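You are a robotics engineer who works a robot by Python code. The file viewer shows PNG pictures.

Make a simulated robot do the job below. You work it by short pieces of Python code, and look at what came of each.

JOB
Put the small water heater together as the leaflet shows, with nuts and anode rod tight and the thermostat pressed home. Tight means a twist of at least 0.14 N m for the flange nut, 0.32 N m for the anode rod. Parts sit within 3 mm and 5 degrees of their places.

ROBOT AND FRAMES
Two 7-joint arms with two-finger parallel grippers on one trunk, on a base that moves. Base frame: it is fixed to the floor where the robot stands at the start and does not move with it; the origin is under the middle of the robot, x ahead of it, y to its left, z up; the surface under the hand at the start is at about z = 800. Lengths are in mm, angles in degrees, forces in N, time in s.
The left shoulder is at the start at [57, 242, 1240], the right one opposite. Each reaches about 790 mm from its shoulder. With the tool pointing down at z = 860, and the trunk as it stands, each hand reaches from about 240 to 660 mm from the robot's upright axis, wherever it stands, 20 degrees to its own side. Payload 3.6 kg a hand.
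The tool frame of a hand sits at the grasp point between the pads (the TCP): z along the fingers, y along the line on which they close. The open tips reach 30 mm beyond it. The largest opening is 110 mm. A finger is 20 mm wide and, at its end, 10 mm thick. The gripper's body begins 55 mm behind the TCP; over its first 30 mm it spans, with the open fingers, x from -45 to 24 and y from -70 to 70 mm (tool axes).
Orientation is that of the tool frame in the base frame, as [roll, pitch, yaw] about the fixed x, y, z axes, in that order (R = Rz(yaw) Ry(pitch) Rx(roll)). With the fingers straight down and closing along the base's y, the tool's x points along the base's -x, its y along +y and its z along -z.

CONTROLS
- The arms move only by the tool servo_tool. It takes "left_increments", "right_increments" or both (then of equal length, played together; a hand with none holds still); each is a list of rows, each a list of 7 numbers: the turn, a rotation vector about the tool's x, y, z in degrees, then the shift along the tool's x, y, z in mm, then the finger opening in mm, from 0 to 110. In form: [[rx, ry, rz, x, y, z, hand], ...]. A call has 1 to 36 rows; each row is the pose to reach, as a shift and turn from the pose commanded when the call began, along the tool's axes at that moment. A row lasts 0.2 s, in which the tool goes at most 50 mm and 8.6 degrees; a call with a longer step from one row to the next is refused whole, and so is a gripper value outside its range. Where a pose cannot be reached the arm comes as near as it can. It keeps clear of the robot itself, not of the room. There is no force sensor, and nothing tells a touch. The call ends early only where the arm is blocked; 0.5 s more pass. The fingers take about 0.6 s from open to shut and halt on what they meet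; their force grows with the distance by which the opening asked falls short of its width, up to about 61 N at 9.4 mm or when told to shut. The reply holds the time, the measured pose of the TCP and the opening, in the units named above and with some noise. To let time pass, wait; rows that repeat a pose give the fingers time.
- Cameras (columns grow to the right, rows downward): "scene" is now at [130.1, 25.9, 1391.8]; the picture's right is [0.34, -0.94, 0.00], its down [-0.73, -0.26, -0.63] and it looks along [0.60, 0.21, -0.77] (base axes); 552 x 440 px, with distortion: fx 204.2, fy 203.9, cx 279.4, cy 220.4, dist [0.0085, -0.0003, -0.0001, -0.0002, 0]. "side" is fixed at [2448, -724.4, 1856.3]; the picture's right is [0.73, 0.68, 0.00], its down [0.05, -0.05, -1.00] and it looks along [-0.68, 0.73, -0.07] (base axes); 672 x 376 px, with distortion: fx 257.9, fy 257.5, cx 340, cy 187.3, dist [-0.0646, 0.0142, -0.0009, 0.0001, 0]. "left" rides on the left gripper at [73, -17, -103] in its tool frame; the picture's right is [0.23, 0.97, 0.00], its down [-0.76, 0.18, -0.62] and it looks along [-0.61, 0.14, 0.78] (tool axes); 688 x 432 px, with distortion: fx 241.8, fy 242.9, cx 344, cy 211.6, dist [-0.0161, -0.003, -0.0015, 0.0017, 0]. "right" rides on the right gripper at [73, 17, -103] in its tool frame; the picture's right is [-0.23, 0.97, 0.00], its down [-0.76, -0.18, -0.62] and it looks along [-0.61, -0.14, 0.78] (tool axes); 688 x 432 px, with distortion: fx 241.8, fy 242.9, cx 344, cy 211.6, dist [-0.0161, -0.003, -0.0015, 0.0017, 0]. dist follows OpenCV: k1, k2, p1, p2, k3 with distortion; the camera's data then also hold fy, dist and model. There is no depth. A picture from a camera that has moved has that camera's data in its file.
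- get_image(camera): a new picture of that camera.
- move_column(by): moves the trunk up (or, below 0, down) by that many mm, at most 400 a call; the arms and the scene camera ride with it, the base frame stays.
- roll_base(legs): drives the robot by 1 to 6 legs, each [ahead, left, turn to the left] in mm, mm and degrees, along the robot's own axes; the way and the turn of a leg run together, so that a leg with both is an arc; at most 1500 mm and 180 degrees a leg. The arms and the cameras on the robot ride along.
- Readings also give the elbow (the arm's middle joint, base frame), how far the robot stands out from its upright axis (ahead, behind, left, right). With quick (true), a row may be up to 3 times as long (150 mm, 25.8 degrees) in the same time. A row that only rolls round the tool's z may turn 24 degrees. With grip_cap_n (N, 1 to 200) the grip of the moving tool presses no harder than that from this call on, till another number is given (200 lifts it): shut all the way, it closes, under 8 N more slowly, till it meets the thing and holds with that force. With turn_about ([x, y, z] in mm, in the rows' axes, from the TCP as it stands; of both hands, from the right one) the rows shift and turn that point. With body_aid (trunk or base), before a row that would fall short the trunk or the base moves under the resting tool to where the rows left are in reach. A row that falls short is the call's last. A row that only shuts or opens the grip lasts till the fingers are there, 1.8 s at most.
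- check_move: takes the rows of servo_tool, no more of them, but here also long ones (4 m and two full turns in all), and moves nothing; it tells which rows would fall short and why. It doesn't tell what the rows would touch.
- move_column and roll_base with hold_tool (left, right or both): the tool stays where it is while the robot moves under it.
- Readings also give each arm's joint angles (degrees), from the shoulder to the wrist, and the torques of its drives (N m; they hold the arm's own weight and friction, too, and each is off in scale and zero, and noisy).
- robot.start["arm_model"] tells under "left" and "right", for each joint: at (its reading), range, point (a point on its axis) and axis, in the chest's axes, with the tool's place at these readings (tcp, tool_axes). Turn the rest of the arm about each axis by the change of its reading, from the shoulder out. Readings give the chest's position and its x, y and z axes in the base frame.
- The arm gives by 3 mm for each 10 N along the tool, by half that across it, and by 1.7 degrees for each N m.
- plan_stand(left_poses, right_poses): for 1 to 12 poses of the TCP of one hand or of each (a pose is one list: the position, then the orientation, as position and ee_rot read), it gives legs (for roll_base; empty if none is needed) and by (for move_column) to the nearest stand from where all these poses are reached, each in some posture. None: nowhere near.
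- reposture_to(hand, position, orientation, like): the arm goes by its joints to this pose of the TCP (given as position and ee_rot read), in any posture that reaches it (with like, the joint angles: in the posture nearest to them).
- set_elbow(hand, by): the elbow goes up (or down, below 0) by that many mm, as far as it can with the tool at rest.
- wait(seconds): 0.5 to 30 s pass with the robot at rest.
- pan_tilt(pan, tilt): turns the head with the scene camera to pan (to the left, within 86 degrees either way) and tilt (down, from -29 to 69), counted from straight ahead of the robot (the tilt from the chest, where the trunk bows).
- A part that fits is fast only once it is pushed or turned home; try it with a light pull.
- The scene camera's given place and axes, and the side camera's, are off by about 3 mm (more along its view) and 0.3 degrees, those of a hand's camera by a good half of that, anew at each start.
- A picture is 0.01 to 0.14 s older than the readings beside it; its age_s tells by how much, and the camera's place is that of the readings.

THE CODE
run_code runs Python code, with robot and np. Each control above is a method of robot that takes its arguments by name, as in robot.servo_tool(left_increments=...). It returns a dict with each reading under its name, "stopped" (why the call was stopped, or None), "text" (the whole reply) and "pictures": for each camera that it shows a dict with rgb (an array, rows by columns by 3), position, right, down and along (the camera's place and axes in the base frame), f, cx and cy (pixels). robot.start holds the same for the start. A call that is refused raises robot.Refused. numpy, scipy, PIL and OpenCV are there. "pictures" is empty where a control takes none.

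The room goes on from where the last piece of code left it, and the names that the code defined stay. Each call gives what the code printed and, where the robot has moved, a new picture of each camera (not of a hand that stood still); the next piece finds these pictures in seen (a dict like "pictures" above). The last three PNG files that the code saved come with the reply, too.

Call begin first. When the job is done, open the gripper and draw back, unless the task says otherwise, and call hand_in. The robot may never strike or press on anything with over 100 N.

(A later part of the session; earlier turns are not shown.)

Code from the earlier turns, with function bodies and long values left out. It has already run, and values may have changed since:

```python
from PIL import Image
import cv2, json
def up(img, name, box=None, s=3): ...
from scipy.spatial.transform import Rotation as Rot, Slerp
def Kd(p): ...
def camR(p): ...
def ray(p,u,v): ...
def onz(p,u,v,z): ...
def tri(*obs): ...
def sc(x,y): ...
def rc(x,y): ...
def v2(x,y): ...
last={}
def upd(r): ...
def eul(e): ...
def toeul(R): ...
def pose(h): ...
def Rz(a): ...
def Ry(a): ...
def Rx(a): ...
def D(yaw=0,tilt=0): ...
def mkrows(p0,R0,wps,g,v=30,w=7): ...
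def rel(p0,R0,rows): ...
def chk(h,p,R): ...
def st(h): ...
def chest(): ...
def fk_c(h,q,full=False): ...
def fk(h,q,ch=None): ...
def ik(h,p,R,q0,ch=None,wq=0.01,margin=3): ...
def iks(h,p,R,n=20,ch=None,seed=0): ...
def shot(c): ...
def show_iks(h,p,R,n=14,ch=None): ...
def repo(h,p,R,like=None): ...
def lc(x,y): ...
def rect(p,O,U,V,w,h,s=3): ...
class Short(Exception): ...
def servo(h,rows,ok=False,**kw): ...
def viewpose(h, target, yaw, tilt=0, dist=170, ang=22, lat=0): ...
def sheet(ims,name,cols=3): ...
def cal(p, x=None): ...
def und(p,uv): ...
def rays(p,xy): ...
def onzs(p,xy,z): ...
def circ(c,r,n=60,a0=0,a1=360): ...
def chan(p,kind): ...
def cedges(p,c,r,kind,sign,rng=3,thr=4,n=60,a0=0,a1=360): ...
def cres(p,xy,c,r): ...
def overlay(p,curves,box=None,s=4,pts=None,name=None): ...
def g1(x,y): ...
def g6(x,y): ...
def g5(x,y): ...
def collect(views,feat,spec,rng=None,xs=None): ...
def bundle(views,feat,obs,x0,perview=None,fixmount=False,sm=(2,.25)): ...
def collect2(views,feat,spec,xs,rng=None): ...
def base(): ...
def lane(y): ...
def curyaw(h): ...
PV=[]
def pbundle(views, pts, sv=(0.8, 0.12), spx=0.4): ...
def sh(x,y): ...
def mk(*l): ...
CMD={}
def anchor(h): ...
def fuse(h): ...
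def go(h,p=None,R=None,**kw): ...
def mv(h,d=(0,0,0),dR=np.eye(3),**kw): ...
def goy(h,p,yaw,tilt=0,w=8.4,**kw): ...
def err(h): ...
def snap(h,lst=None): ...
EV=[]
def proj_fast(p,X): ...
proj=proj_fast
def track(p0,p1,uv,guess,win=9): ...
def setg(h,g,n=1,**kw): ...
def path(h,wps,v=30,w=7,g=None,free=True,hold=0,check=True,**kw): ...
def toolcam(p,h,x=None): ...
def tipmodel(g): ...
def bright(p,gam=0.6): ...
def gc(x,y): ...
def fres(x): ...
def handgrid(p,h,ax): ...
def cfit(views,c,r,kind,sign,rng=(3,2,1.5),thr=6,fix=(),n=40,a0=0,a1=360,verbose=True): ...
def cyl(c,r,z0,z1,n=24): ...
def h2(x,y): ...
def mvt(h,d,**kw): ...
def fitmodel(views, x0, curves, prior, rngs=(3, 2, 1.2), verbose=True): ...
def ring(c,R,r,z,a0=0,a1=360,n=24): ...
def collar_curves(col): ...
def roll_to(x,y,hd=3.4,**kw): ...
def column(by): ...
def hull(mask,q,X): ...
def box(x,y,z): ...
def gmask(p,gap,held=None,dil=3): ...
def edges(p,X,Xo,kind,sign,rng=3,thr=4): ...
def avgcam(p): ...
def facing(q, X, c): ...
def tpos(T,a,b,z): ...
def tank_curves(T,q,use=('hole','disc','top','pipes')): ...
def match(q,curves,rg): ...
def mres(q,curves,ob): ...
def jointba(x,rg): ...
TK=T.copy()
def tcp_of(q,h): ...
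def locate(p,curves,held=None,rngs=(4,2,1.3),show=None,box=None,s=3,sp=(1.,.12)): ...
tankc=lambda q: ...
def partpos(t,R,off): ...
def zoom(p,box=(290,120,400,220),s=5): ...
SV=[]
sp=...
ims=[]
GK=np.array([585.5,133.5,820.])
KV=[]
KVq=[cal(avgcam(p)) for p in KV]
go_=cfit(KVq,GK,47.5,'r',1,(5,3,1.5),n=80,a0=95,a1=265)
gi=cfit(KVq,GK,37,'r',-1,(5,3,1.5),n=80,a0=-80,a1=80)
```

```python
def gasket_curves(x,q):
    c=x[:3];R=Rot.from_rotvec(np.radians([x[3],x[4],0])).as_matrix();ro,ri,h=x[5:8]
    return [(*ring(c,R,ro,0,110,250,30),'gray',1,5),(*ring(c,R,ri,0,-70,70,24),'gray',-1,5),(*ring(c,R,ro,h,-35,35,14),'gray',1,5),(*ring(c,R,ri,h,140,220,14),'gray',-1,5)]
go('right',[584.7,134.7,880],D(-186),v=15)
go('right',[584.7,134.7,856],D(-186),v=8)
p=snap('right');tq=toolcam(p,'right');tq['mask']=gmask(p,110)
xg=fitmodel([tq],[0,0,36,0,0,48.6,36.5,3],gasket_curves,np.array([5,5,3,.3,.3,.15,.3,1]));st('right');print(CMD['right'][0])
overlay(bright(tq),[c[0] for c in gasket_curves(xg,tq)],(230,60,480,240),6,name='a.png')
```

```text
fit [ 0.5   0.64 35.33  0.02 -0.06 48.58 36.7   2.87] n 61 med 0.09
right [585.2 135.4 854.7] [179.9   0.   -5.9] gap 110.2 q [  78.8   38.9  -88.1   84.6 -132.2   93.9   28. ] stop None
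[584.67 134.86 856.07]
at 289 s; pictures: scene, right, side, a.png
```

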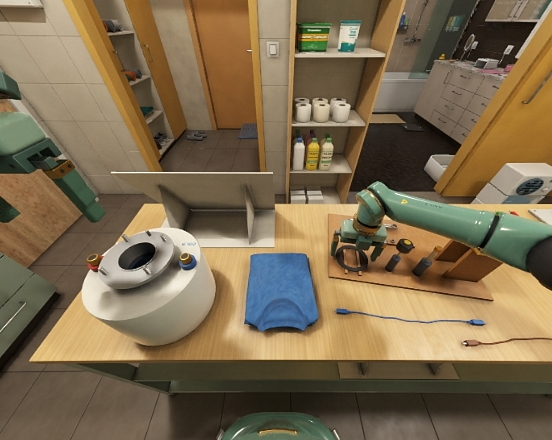

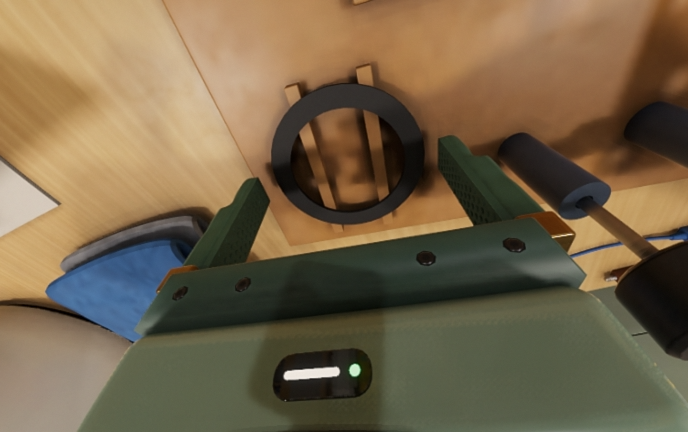

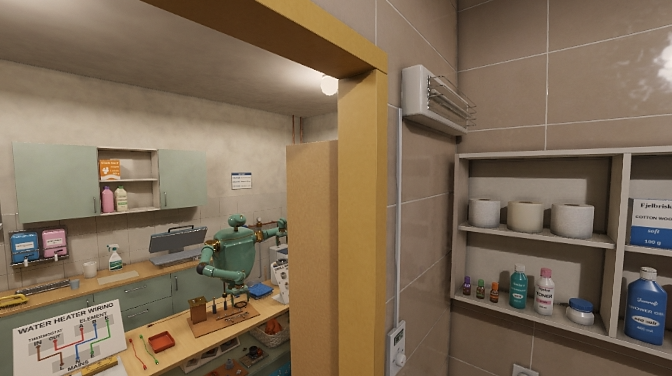

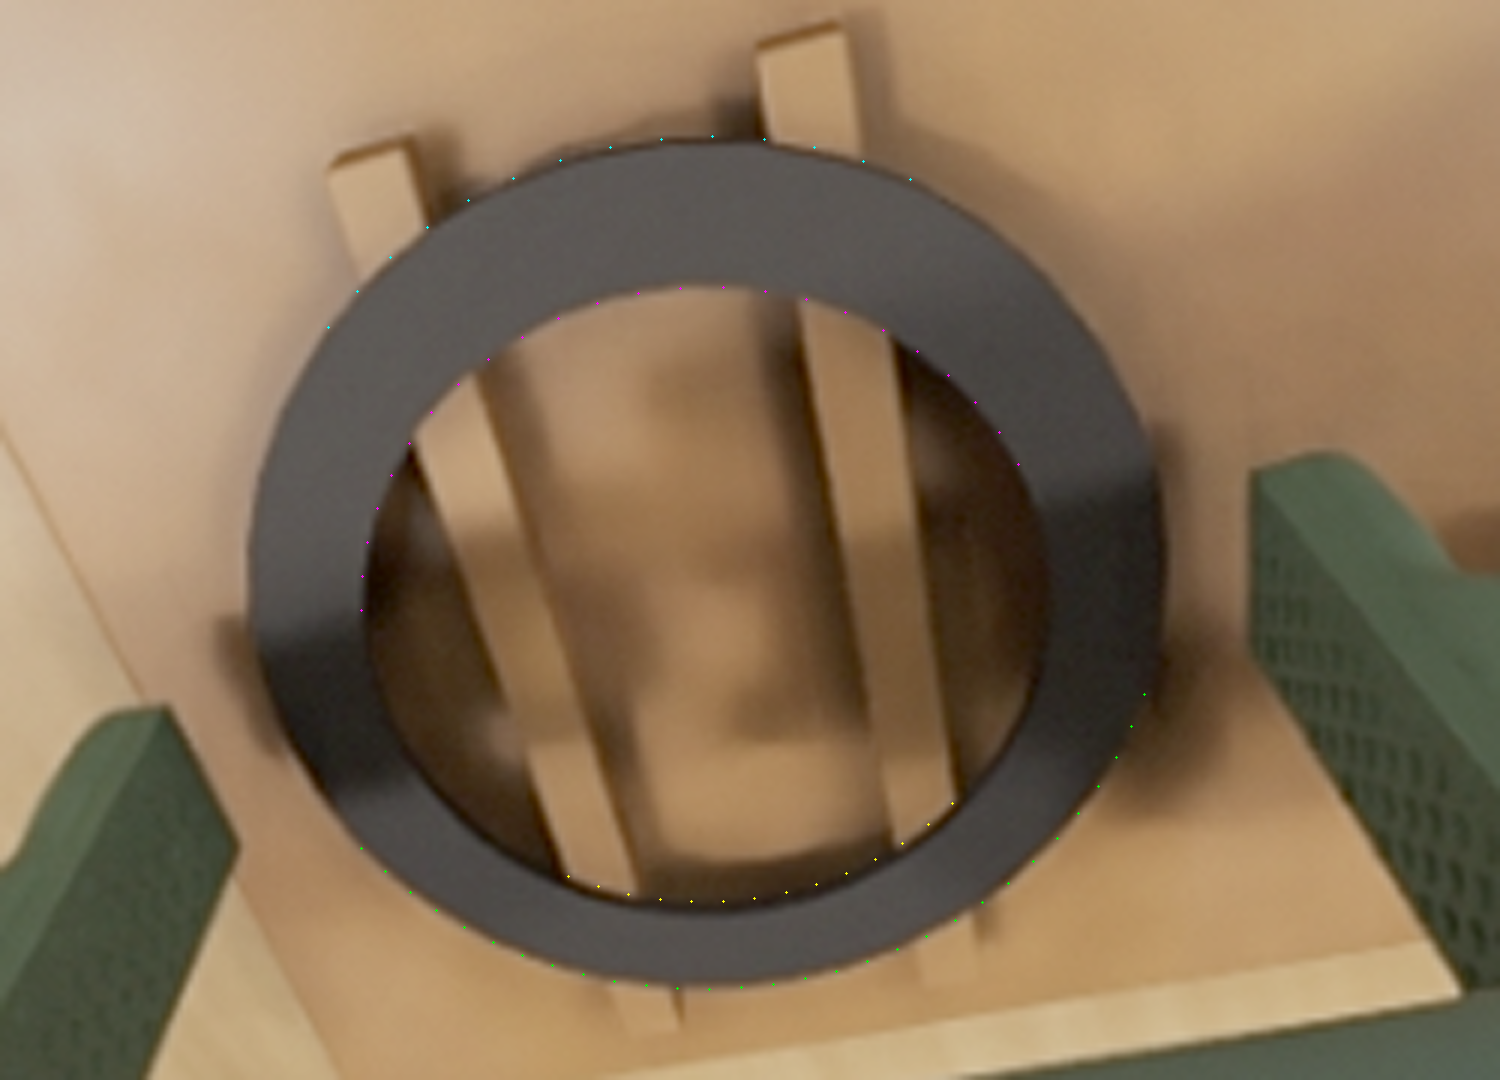

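```python
gp=np.array([5,5,3,.3,.3,.1,.1,.3])
mvt('right',(xg[0],xg[1],xg[2]-26.2),v=3,free=False)
p=snap('right');tq=toolcam(p,'right');tq['mask']=gmask(p,110)
xg=fitmodel([tq],[0,0,26.2,0,0,48.6,36.65,3],gasket_curves,gp)
if abs(xg[2]-26.2)>0.6: 
    mvt('right',(0,0,xg[2]-26.2),v=3,free=False)
    p=snap('right');tq=toolcam(p,'right');tq['mask']=gmask(p,110)
    xg=fitmodel([tq],[0,0,26.2,0,0,48.6,36.65,3],gasket_curves,gp)
setg('right',0,3,grip_cap_n=14);st('right')
mv('right',(0,0,15),v=5);st('right')
p=snap('right');tq=toolcam(p,'right');tq['mask']=gmask(p,97)
xg=fitmodel([tq],[0,0,26.2,0,0,48.6,36.65,3],gasket_curves,np.array([5,5,3,3,3,.1,.1,.3]))
overlay(bright(tq),[c[0] for c in gasket_curves(xg,tq)],(230,60,480,250),6,name='a.png')
```

```text
fit [ 0.61 -1.45 26.66  0.01 -0.05 48.6  36.65  2.79] n 56 med 0.11
right [585.1 134.6 847.4] [179.9   0.1  -5.9] gap 97.0 q [  77.9   38.7  -88.2   83.7 -132.3   92.9   27.9] stop None
right [586.2 133.6 861.4] [179.9   0.   -5.9] gap 97.0 q [  79.6   39.5  -88.1   85.4 -132.    94.7   27.8] stop None
fit [-0.07  0.08 26.67  0.18 -0.21 48.58 36.67  2.71] n 58 med 0.08
at 293 s; pictures: scene, right, side, a.png
```

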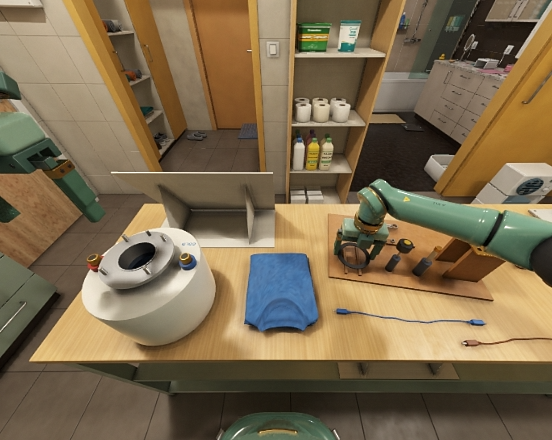

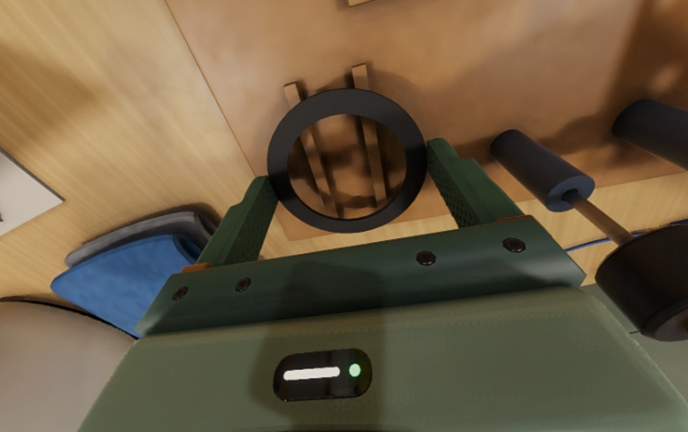

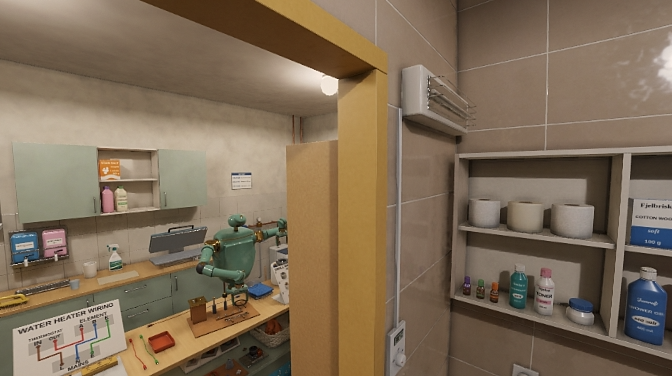

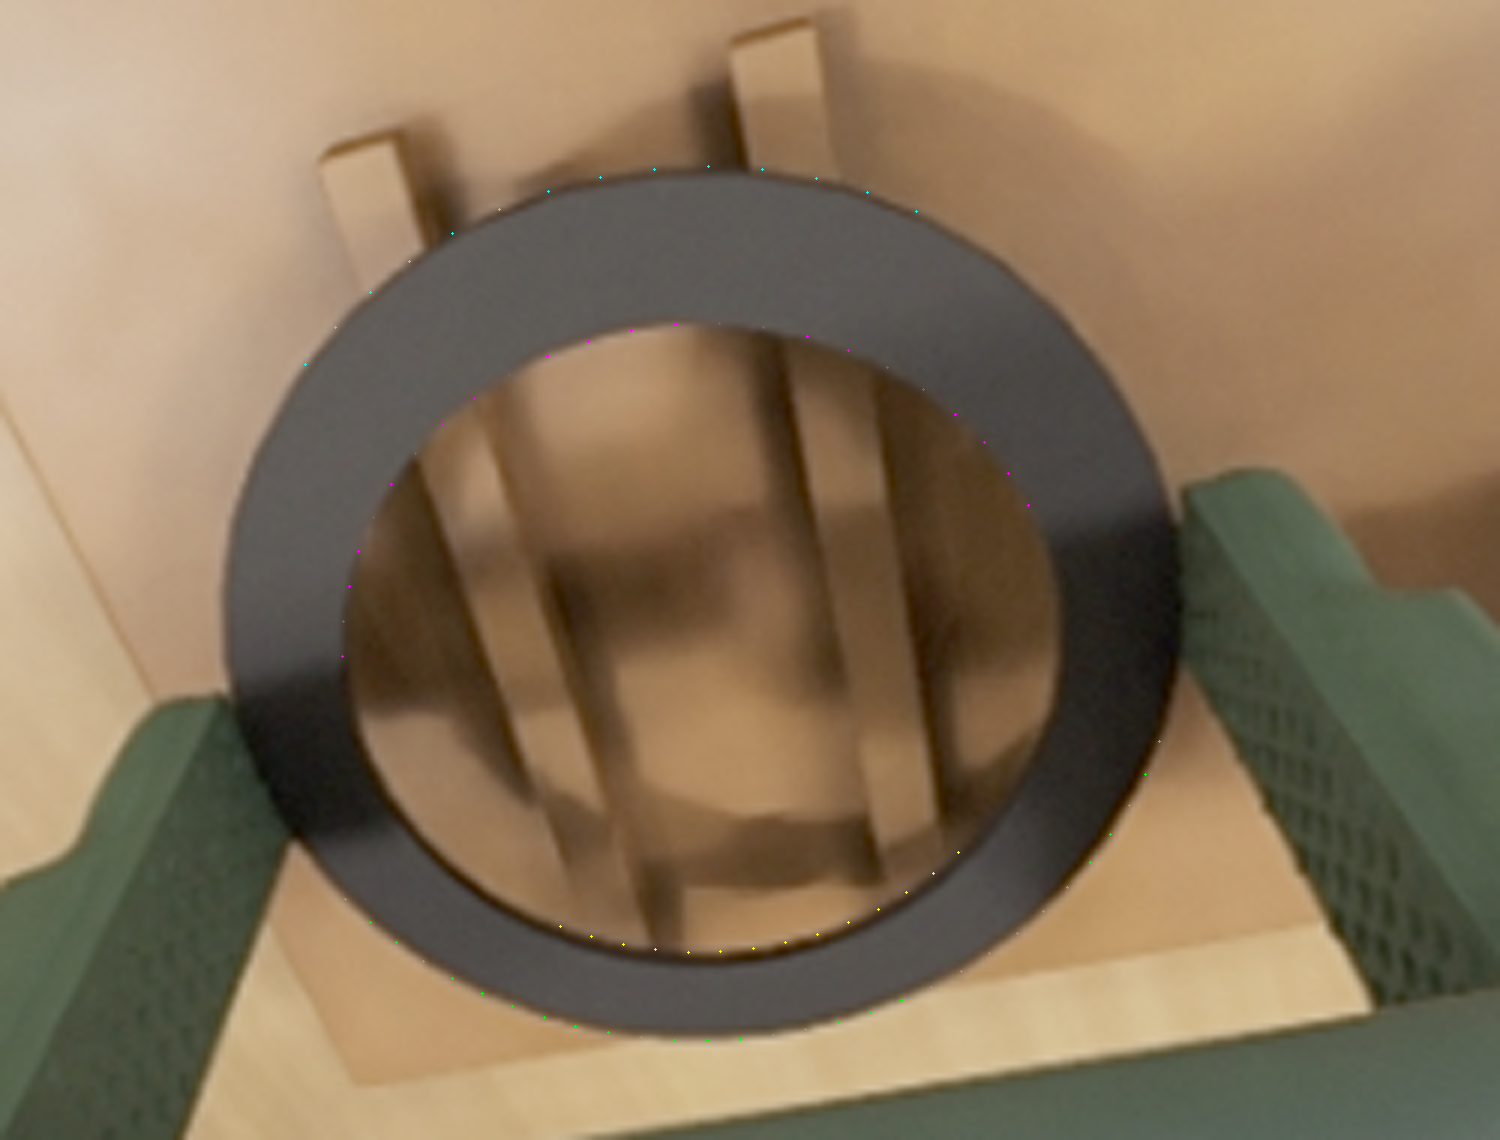

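```python
mv('right',(0,0,130),v=20)
go('right',[490,135,1050],D(-176),v=25)
column(100)
roll_to(lane(720)-8,720)
go('right',[TK[0],TK[1],1130],D(-175.7),v=25)
go('right',[TK[0],TK[1],1075],D(-175.7),v=15)
go('right',[TK[0],TK[1],1062],D(-175.7),v=5);st('right')
p=snap('right');tq=toolcam(p,'right');tq['mask']=gmask(p,97)
xg2=fitmodel([tq],xg,gasket_curves,np.array([1,1,1,1,1,.05,.05,.1]))
def gasket_mask(p,x):
    q=toolcam(p,p['cam']);m=np.zeros(p['rgb'].shape[:2],'u1');m2=m.copy()
    hull(m,q,cyl(x,x[5]+1,x[2],x[2]+3,60))
    a=m2.copy();hull(a,q,circ([x[0],x[1],x[2]],x[6]-1.2,60));b=m2.copy();hull(b,q,circ([x[0],x[1],x[2]+3],x[6]-1.2,60))
    return m&~(a&b)&1
EXTRA=None
_gmask=gmask
def gmask(p,gap,held=None,dil=3):
    m=_gmask(p,gap,held,dil)
    return m if EXTRA is None else m|EXTRA(p)
EXTRA=lambda p:gasket_mask(p,xg)
q,t,R=locate(p,tankc,None,show='a.png',s=4)
off=[xg[0],xg[1],xg[2]+3];print(partpos(t,R,off)-[TK[0],TK[1],TK[5]])
```

```text
chest [68.1, 334.6, 1293.8] None
base [  8.3 726.5   3.6] None [536.0, 317.0, 580.0, 525.0]
right [ 428.5  641.2 1062.5] [180.    0.1   4.3] gap 97.0 q [  86.4   32.2  -88.5  109.  -131.8  109.    41.2] stop None
fit [-0.11  0.12 26.81  0.19 -0.08 48.57 36.68  2.54] n 51 med 0.08
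located [ 427.22  641.31 1062.1 ] rot [ 0.06  0.05 -0.01] minus cmd [-1.06 -1.05 -0.02] n 110 med 0.19
[-1.09 -1.49 27.29]
at 307 s; pictures: scene, right, left, side, a.png
```

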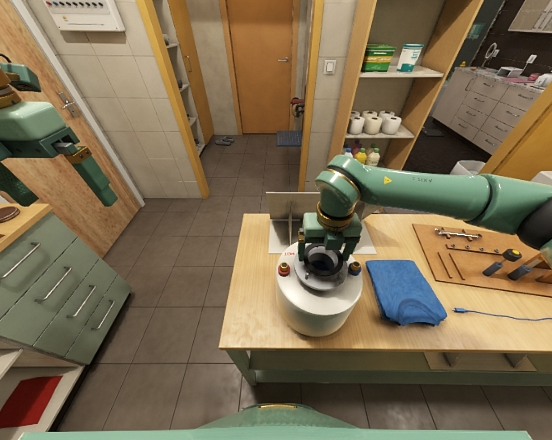

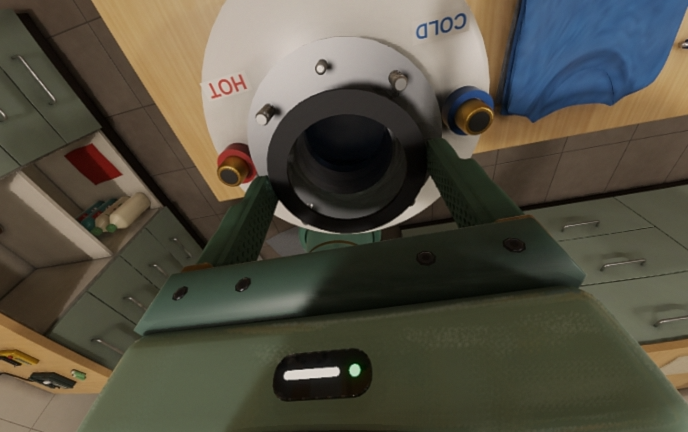

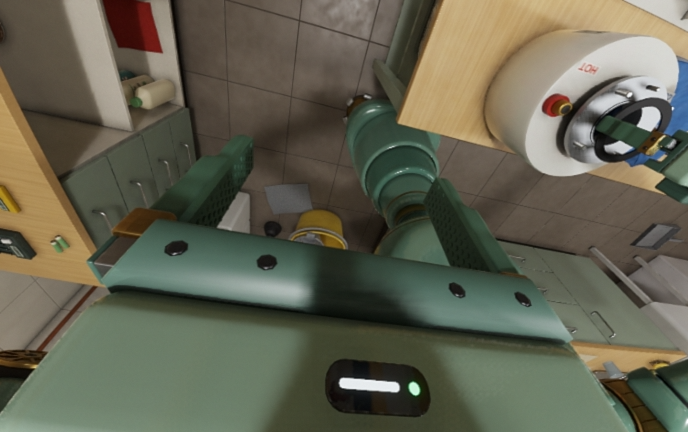

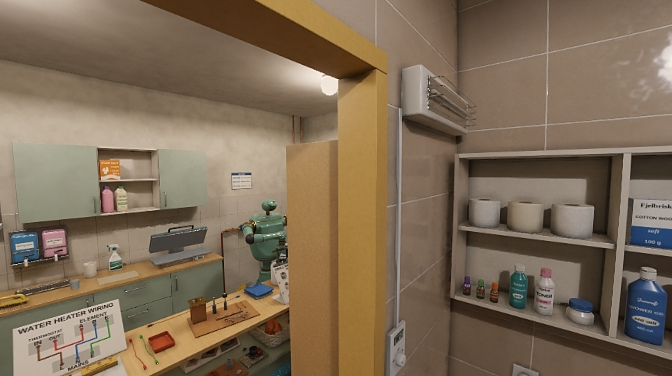

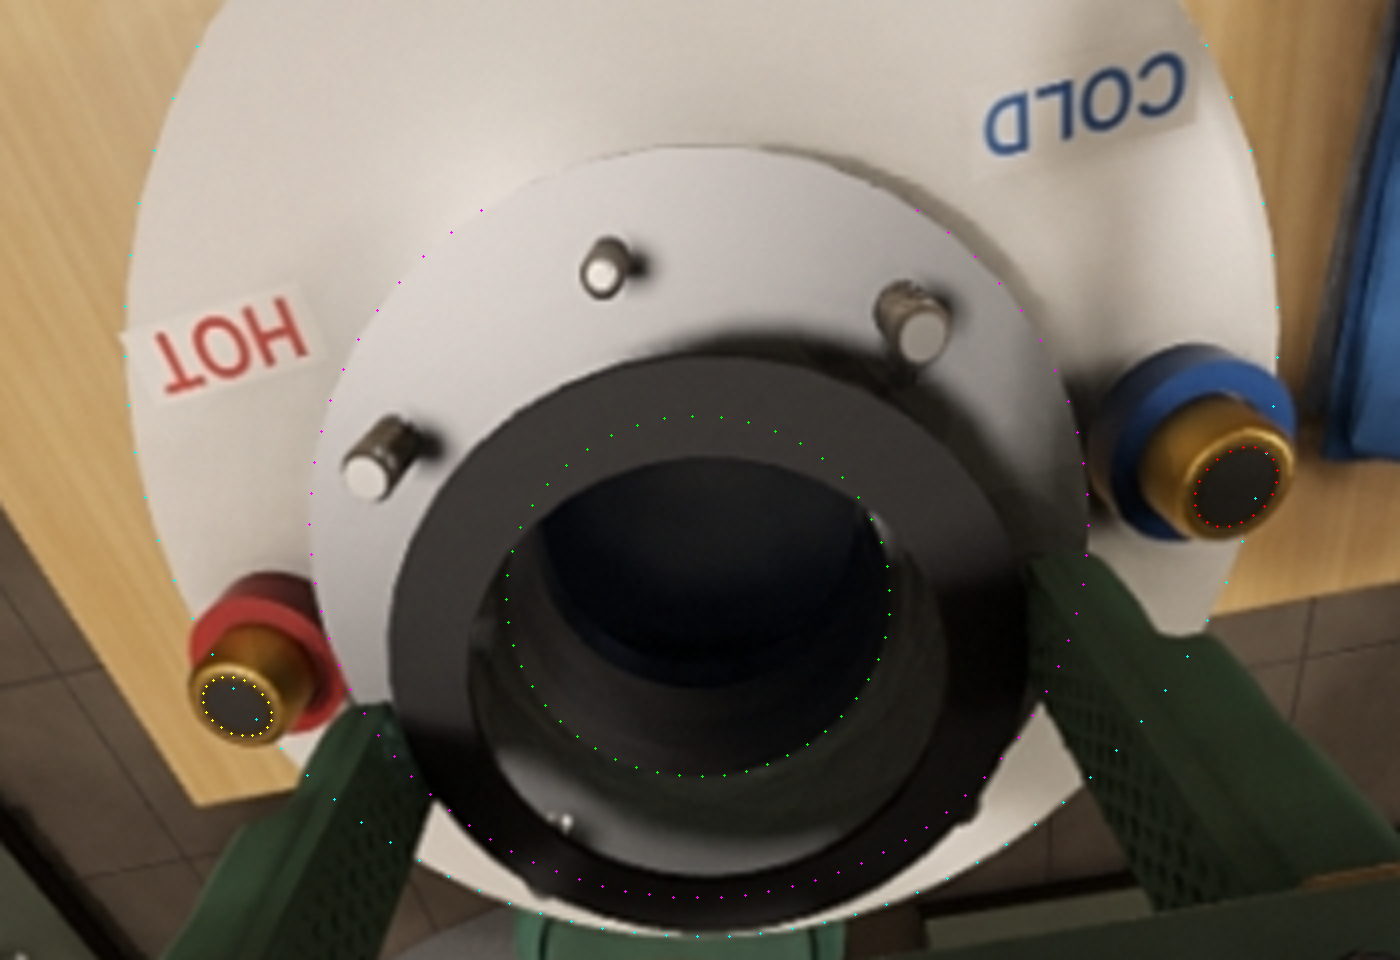

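```python
tgt=np.array([TK[0],TK[1],TK[5]]);ims=[]
for hz,gain in((15,1),(6,.8),(4,.7),(3.5,.7)):
    e=tgt+[0,0,hz]-partpos(t,R,off);e[:2]*=gain
    mv('right',e,v=3,free=False)
    p=snap('right');q,t,R=locate(p,tankc,None);d=partpos(t,R,off)-tgt;print('   gasket',d);ims.append(zoom(p,(250,70,450,245),4))
    if hz<5 and np.linalg.norm(d[:2])<.35: break
sheet(ims[-2:],'a.png',2)
```

```text
located [ 429.09  642.96 1049.8 ] rot [ 0.04  0.01 -0.02] minus cmd [-0.28 -0.89 -0.04] n 119 med 0.20
   gasket [ 0.8   0.15 14.98]
located [ 428.7   641.86 1040.97] rot [ 0.06  0.03 -0.04] minus cmd [-0.03 -1.86  0.11] n 113 med 0.20
   gasket [ 0.4  -0.93  6.15]
located [ 428.38  643.11 1038.89] rot [0.06 0.02 0.03] minus cmd [-0.07 -1.27  0.19] n 108 med 0.20
   gasket [0.08 0.31 4.07]
at 311 s; pictures: scene, right, side, a.png
```

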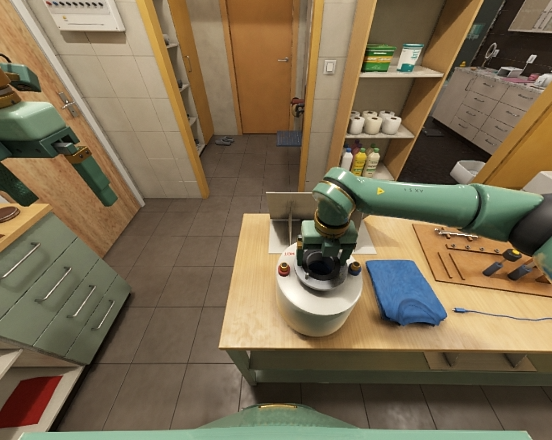

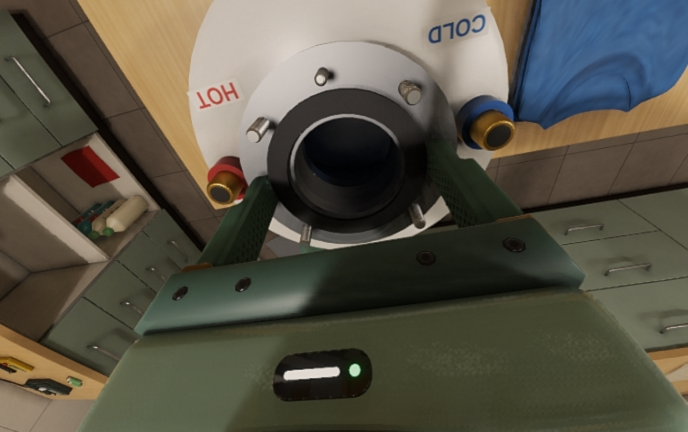

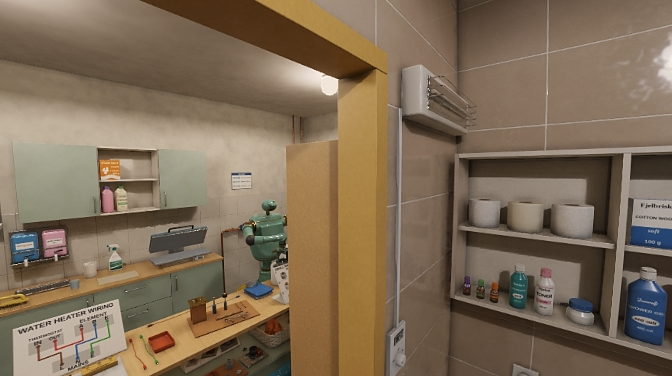

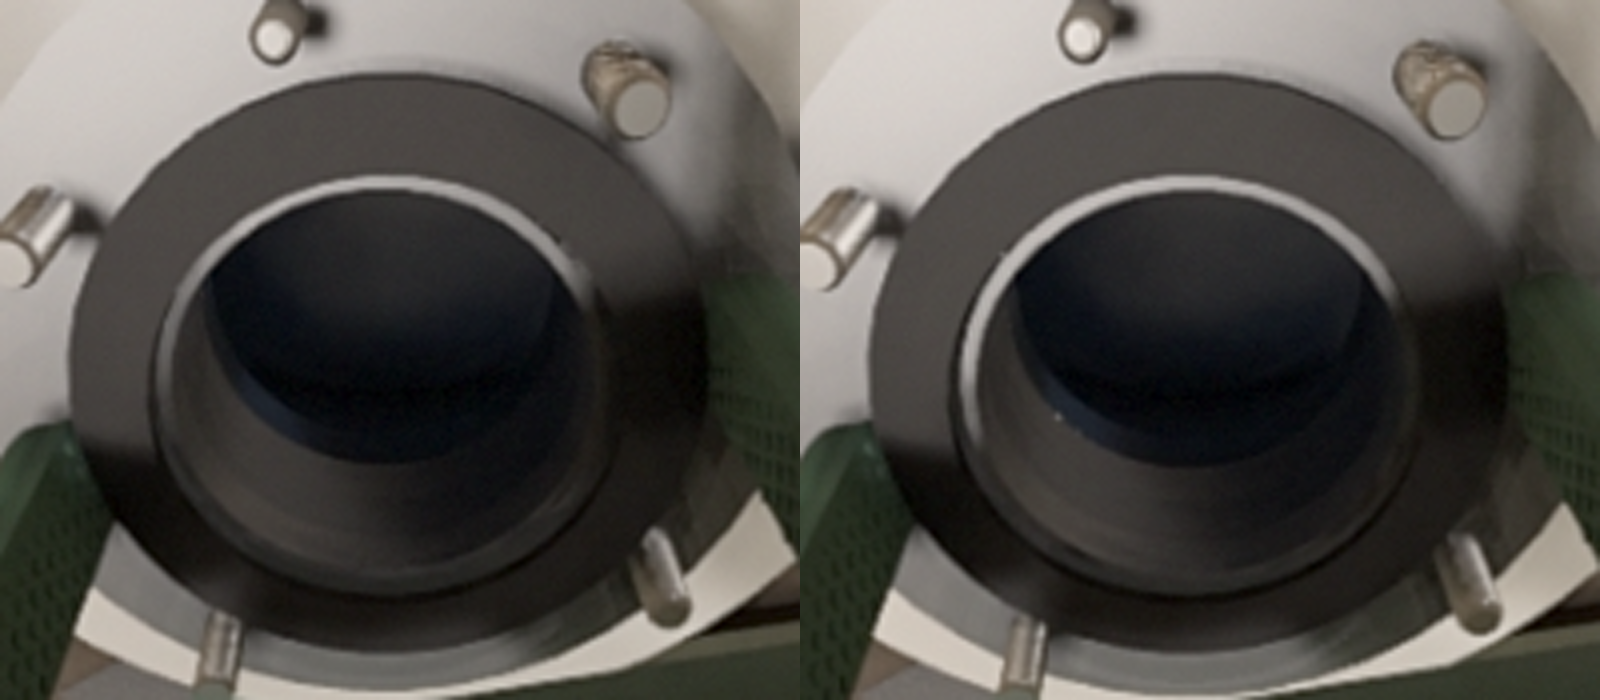

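```python
ims=[];z0=t[2]-CMD['right'][0][2]
for dz in(-2,-1.5,-1.2):
    mv('right',(0,0,dz),v=2,free=False)
    p=snap('right');q,t,R=locate(p,tankc,None);d=partpos(t,R,off)-tgt;print('   gasket',d,last['right_joint torques']);ims.append(zoom(p,(250,70,450,245),4))
    tq=toolcam(p,'right');tq['mask']=_gmask(p,97);fitmodel([tq],xg,gasket_curves,np.array([1,1,1,1,1,.05,.05,.1]),rngs=(1.5,1))
    if t[2]-CMD['right'][0][2]-z0>1.2: break
sheet(ims[-2:],'a.png',2)
```

```text
located [ 428.24  643.3  1036.92] rot [0.09 0.02 0.02] minus cmd [-0.21 -1.08  0.22] n 106 med 0.20
   gasket [-0.05  0.52  2.11] [14.41, -0.14, 7.7, 1.36, 0.04, -0.04, -0.07]
fit [-0.21  0.11 26.76  0.1  -0.19 48.6  36.65  2.73] n 66 med 0.11
located [ 427.74  643.4  1035.48] rot [0.09 0.03 0.01] minus cmd [-0.71 -0.98  0.28] n 123 med 0.20
   gasket [-0.56  0.62  0.66] [14.5, -0.08, 7.7, 1.42, 0.04, -0.02, -0.08]
fit [-0.17  0.2  26.64  0.15 -0.03 48.59 36.66  2.74] n 70 med 0.11
located [ 427.91  643.07 1035.41] rot [ 0.07 -0.06  0.02] minus cmd [-0.54 -1.31  1.4 ] n 123 med 0.19
   gasket [-0.34  0.28  0.59] [12.58, 0.29, 6.92, 1.7, 0.2, -0.16, -0.05]
fit [-0.27  0.15 26.87  0.2  -0.4  48.59 36.52  2.64] n 74 med 0.11
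at 314 s; pictures: scene, right, side, a.png
```

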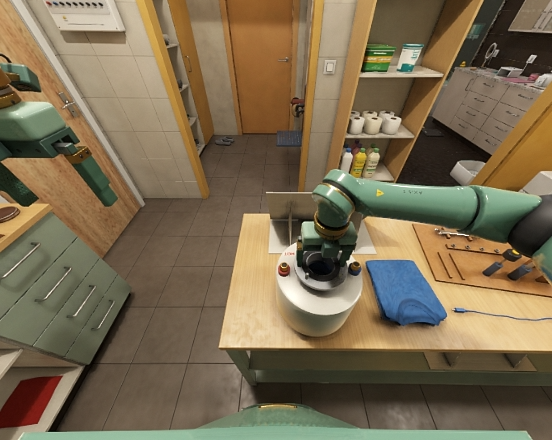

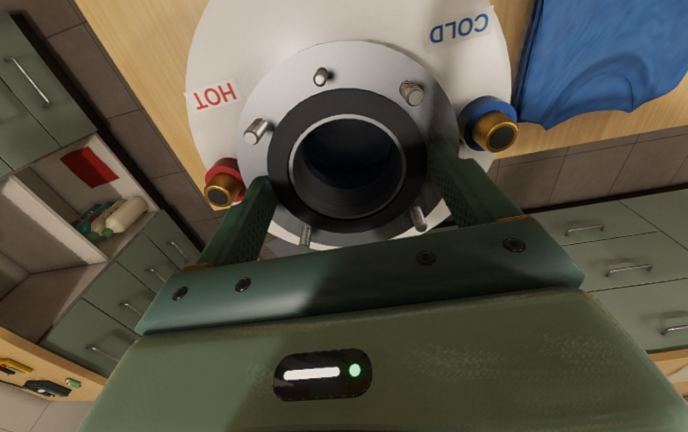

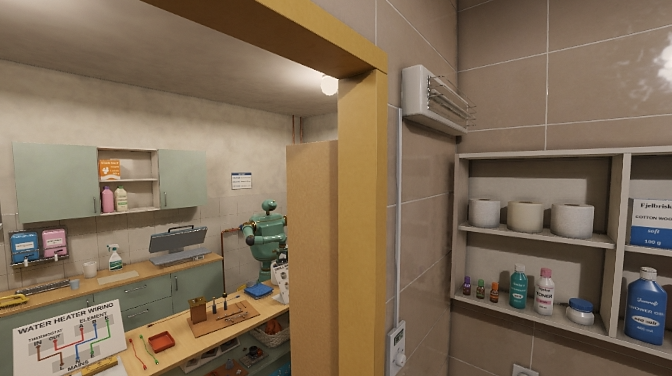

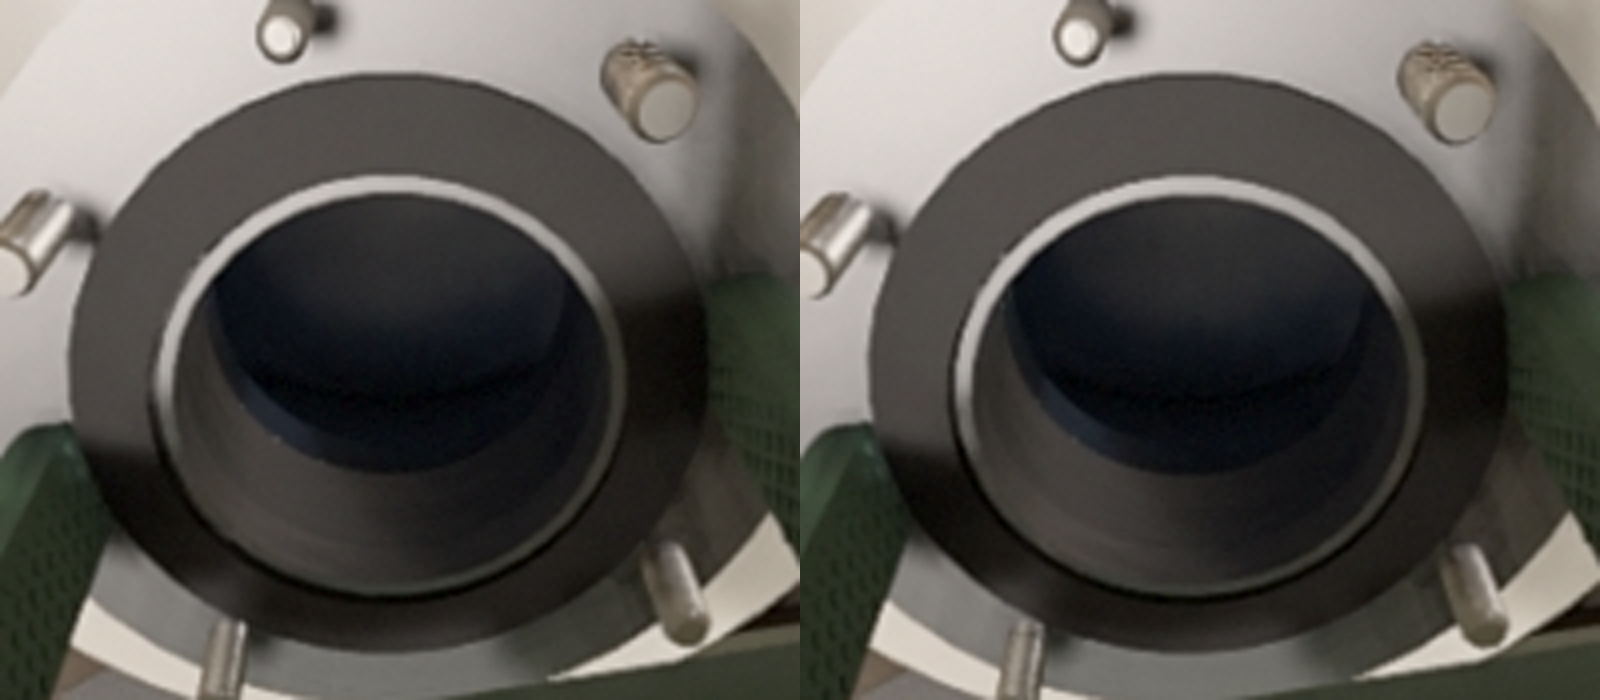

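```python
mv('right',(0,0,1.2),v=2,free=False)
setg('right',110,2)
mv('right',(0,0,50),v=10)
EXTRA=None
SV2=[]
for yaw,tilt,pp in [(-177,-25,[470,643,1085]),(-87,-25,[428,685,1085])]:
    goy('right',pp,yaw,tilt)
    p=snap('right');q,t,R=locate(p,tankc);SV2.append(q)
def gasket_w(x,q):
    c=x[:3];R=Rot.from_rotvec(np.radians([x[3],x[4],0])).as_matrix();a=np.degrees(np.arctan2(*(q['position'][:2]-TK[:2])[::-1]))
    return [(*ring(c,R,48.6,0,a+110,a+250,30),'gray',1,4),(*ring(c,R,48.6,-2.8,a-60,a+60,30),'gray',1,4),(*ring(c,R,36.65,0,a-60,a+60,30),'gray',-1,4)]
xw=fitmodel(SV2,[TK[0],TK[1],1008,0,0],gasket_w,np.array([3,3,3,3,3]))
sheet([overlay(bright(q),[c[0] for c in gasket_w(xw,q)],(240,60,440,210),4) for q in SV2],'a.png',2)
```

```text
located [ 468.56  641.9  1085.01] rot [ 0.07 -0.11 -0.08] minus cmd [-1.39 -0.89 -0.03] n 165 med 0.15
located [ 427.85  684.   1085.51] rot [-0.08 -0.    0.12] minus cmd [-0.05 -0.88  0.42] n 164 med 0.16
fit [ 427.81  643.23 1008.2     0.24    0.04] n 157 med 0.26
at 322 s; pictures: scene, right, side, a.png
```

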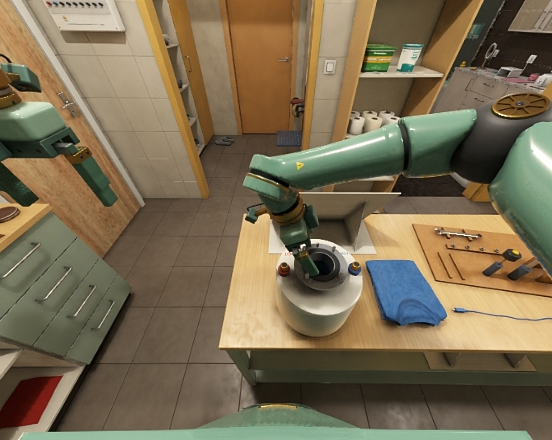

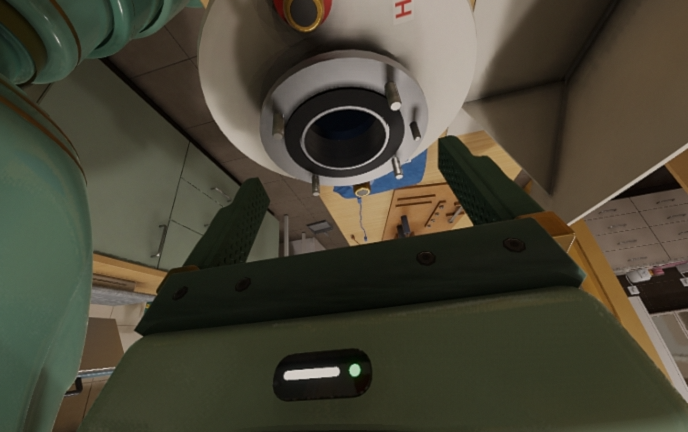

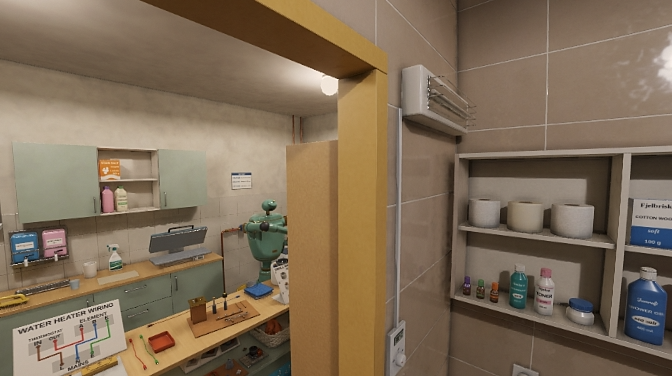

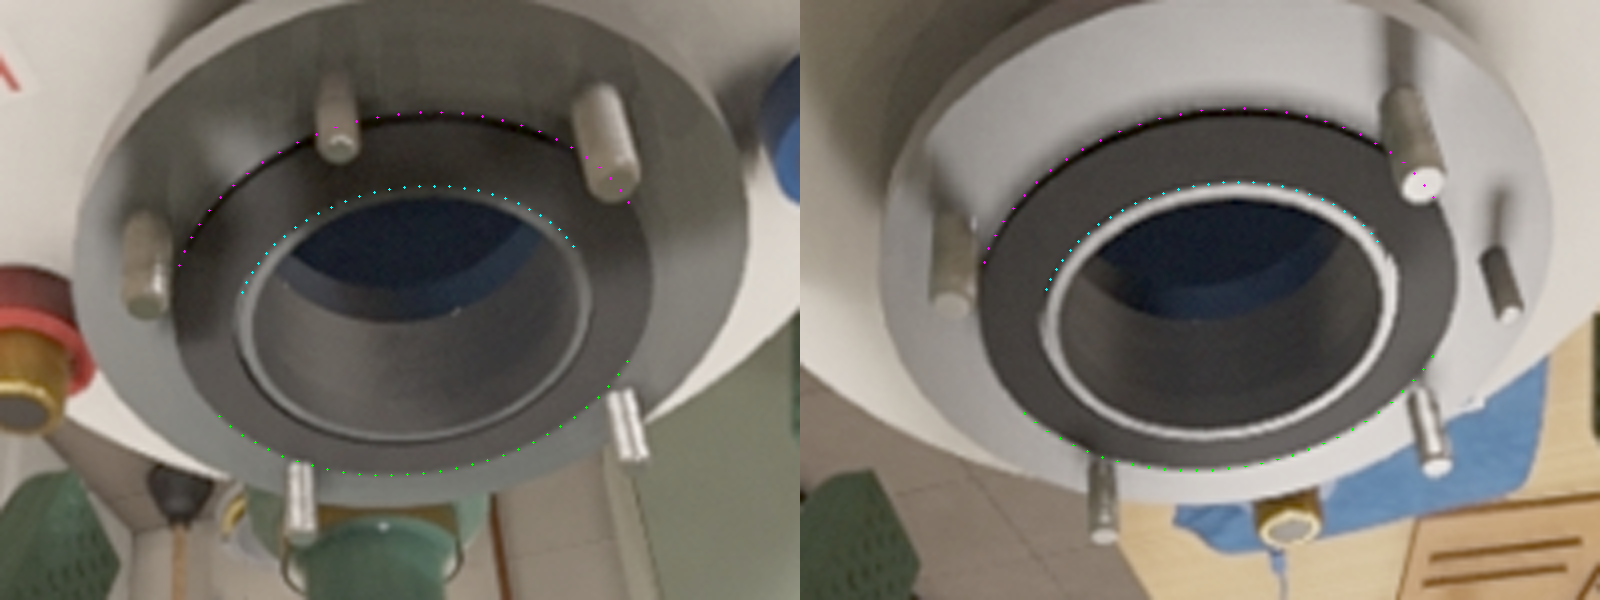

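```python
FD=np.array([39.6,4.7,55.8,3.7,24.,5.9,-55.,63.,52.4,3.5]) # stud pitch/2, hole r, key x, key r, anode y, anode r, x0, x1, half width, thickness
def flange_curves(c,R,q,d=None,up=1,skip=()):
    # c,R: pose of the plate's top face (z up in the plate's own frame); only edges whose wall faces away from the camera are true top edges
    d=FD if d is None else d;out=[];cam=R.T@(q['position']-c)
    key=q.setdefault('_fcam',cam.copy())
    def add(X,N,kind,sg,thr):
        away=((key[:2]-X[:,:2])*N[:,:2]).sum(1)<0
        X=X.copy();X[~away,2]=-d[9]
        out.append((c+X@R.T,c+(X+.3*N)@R.T,kind,sg,thr))
    cs=[(sx*d[0],sy*d[0],d[1],'h%d%d'%(sx,sy)) for sx in(1,-1) for sy in(1,-1)]+[(d[2],0,d[3],'key'),(0,d[4],d[5],'anode')]
    for x,y,r,nm in cs:
        if nm in skip: continue
        X=circ([x,y,0],r,16);N=(np.array([x,y,0])-X)/r
        out.append((c+X@R.T,c+(X+.3*N)@R.T,'yel',-1,3))
    s=np.linspace(.04,.96,18)[:,None]
    P4=np.array([[d[6],-d[8],0],[d[7],-d[8],0],[d[7],d[8],0],[d[6],d[8],0]])
    for i in range(4):
        a,b=P4[i],P4[(i+1)%4];t=(b-a)/np.linalg.norm(b-a);N=np.tile([t[1],-t[0],0],(18,1));X=a+s*(b-a)
        out.append((c+X@R.T,c+(X+.3*N)@R.T,'yel',-1,3))
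    return out
_chan=chan
def chan(p,kind):
    if kind=='yel':
        im=p['rgb'].astype(float)+6;return 150*(im[...,1]/im[...,0])+0*im[...,2]
    return _chan(p,kind)
for p in PV+EV: p['mask']=gmask(p,110)
FVq=[cal(avgcam(p)) for p in PV]
def frot(x): return Rz(x[3])@Rot.from_rotvec(np.radians([x[4],x[5],0])).as_matrix()
ims=[np.dstack([np.clip((chan(q,'yel')-60)*2.6,0,255).astype('u1')]*3)[:230,180:520] for q in FVq]
sheet([cv2.resize(i,None,fx=2.5,fy=2.5,interpolation=cv2.INTER_CUBIC) for i in ims],'a.png',2)
goy('right',[435,520,1150],-177)
roll_to(lane(60),60)
column(-60);st('right');st('left')
```

```text
base [52.2 52.2  3.3] None [515.0, 316.0, 582.0, 537.0]
chest [89.7, 56.5, 1237.6] None
right [ 478.6 -154.1 1089.9] [179.8   0.1   2.7] gap 109.9 q [  97.8   54.1  -83.3  118.  -125.7  119.4   24.3] stop None
left [ 401.   390.3 1219.3] [-179.9    0.1    3.5] gap 109.4 q [ 118.5   66.9  -81.6  117.3 -125.1  144.5   -1.9] stop None
at 330 s; pictures: scene, right, left, side, a.png
```

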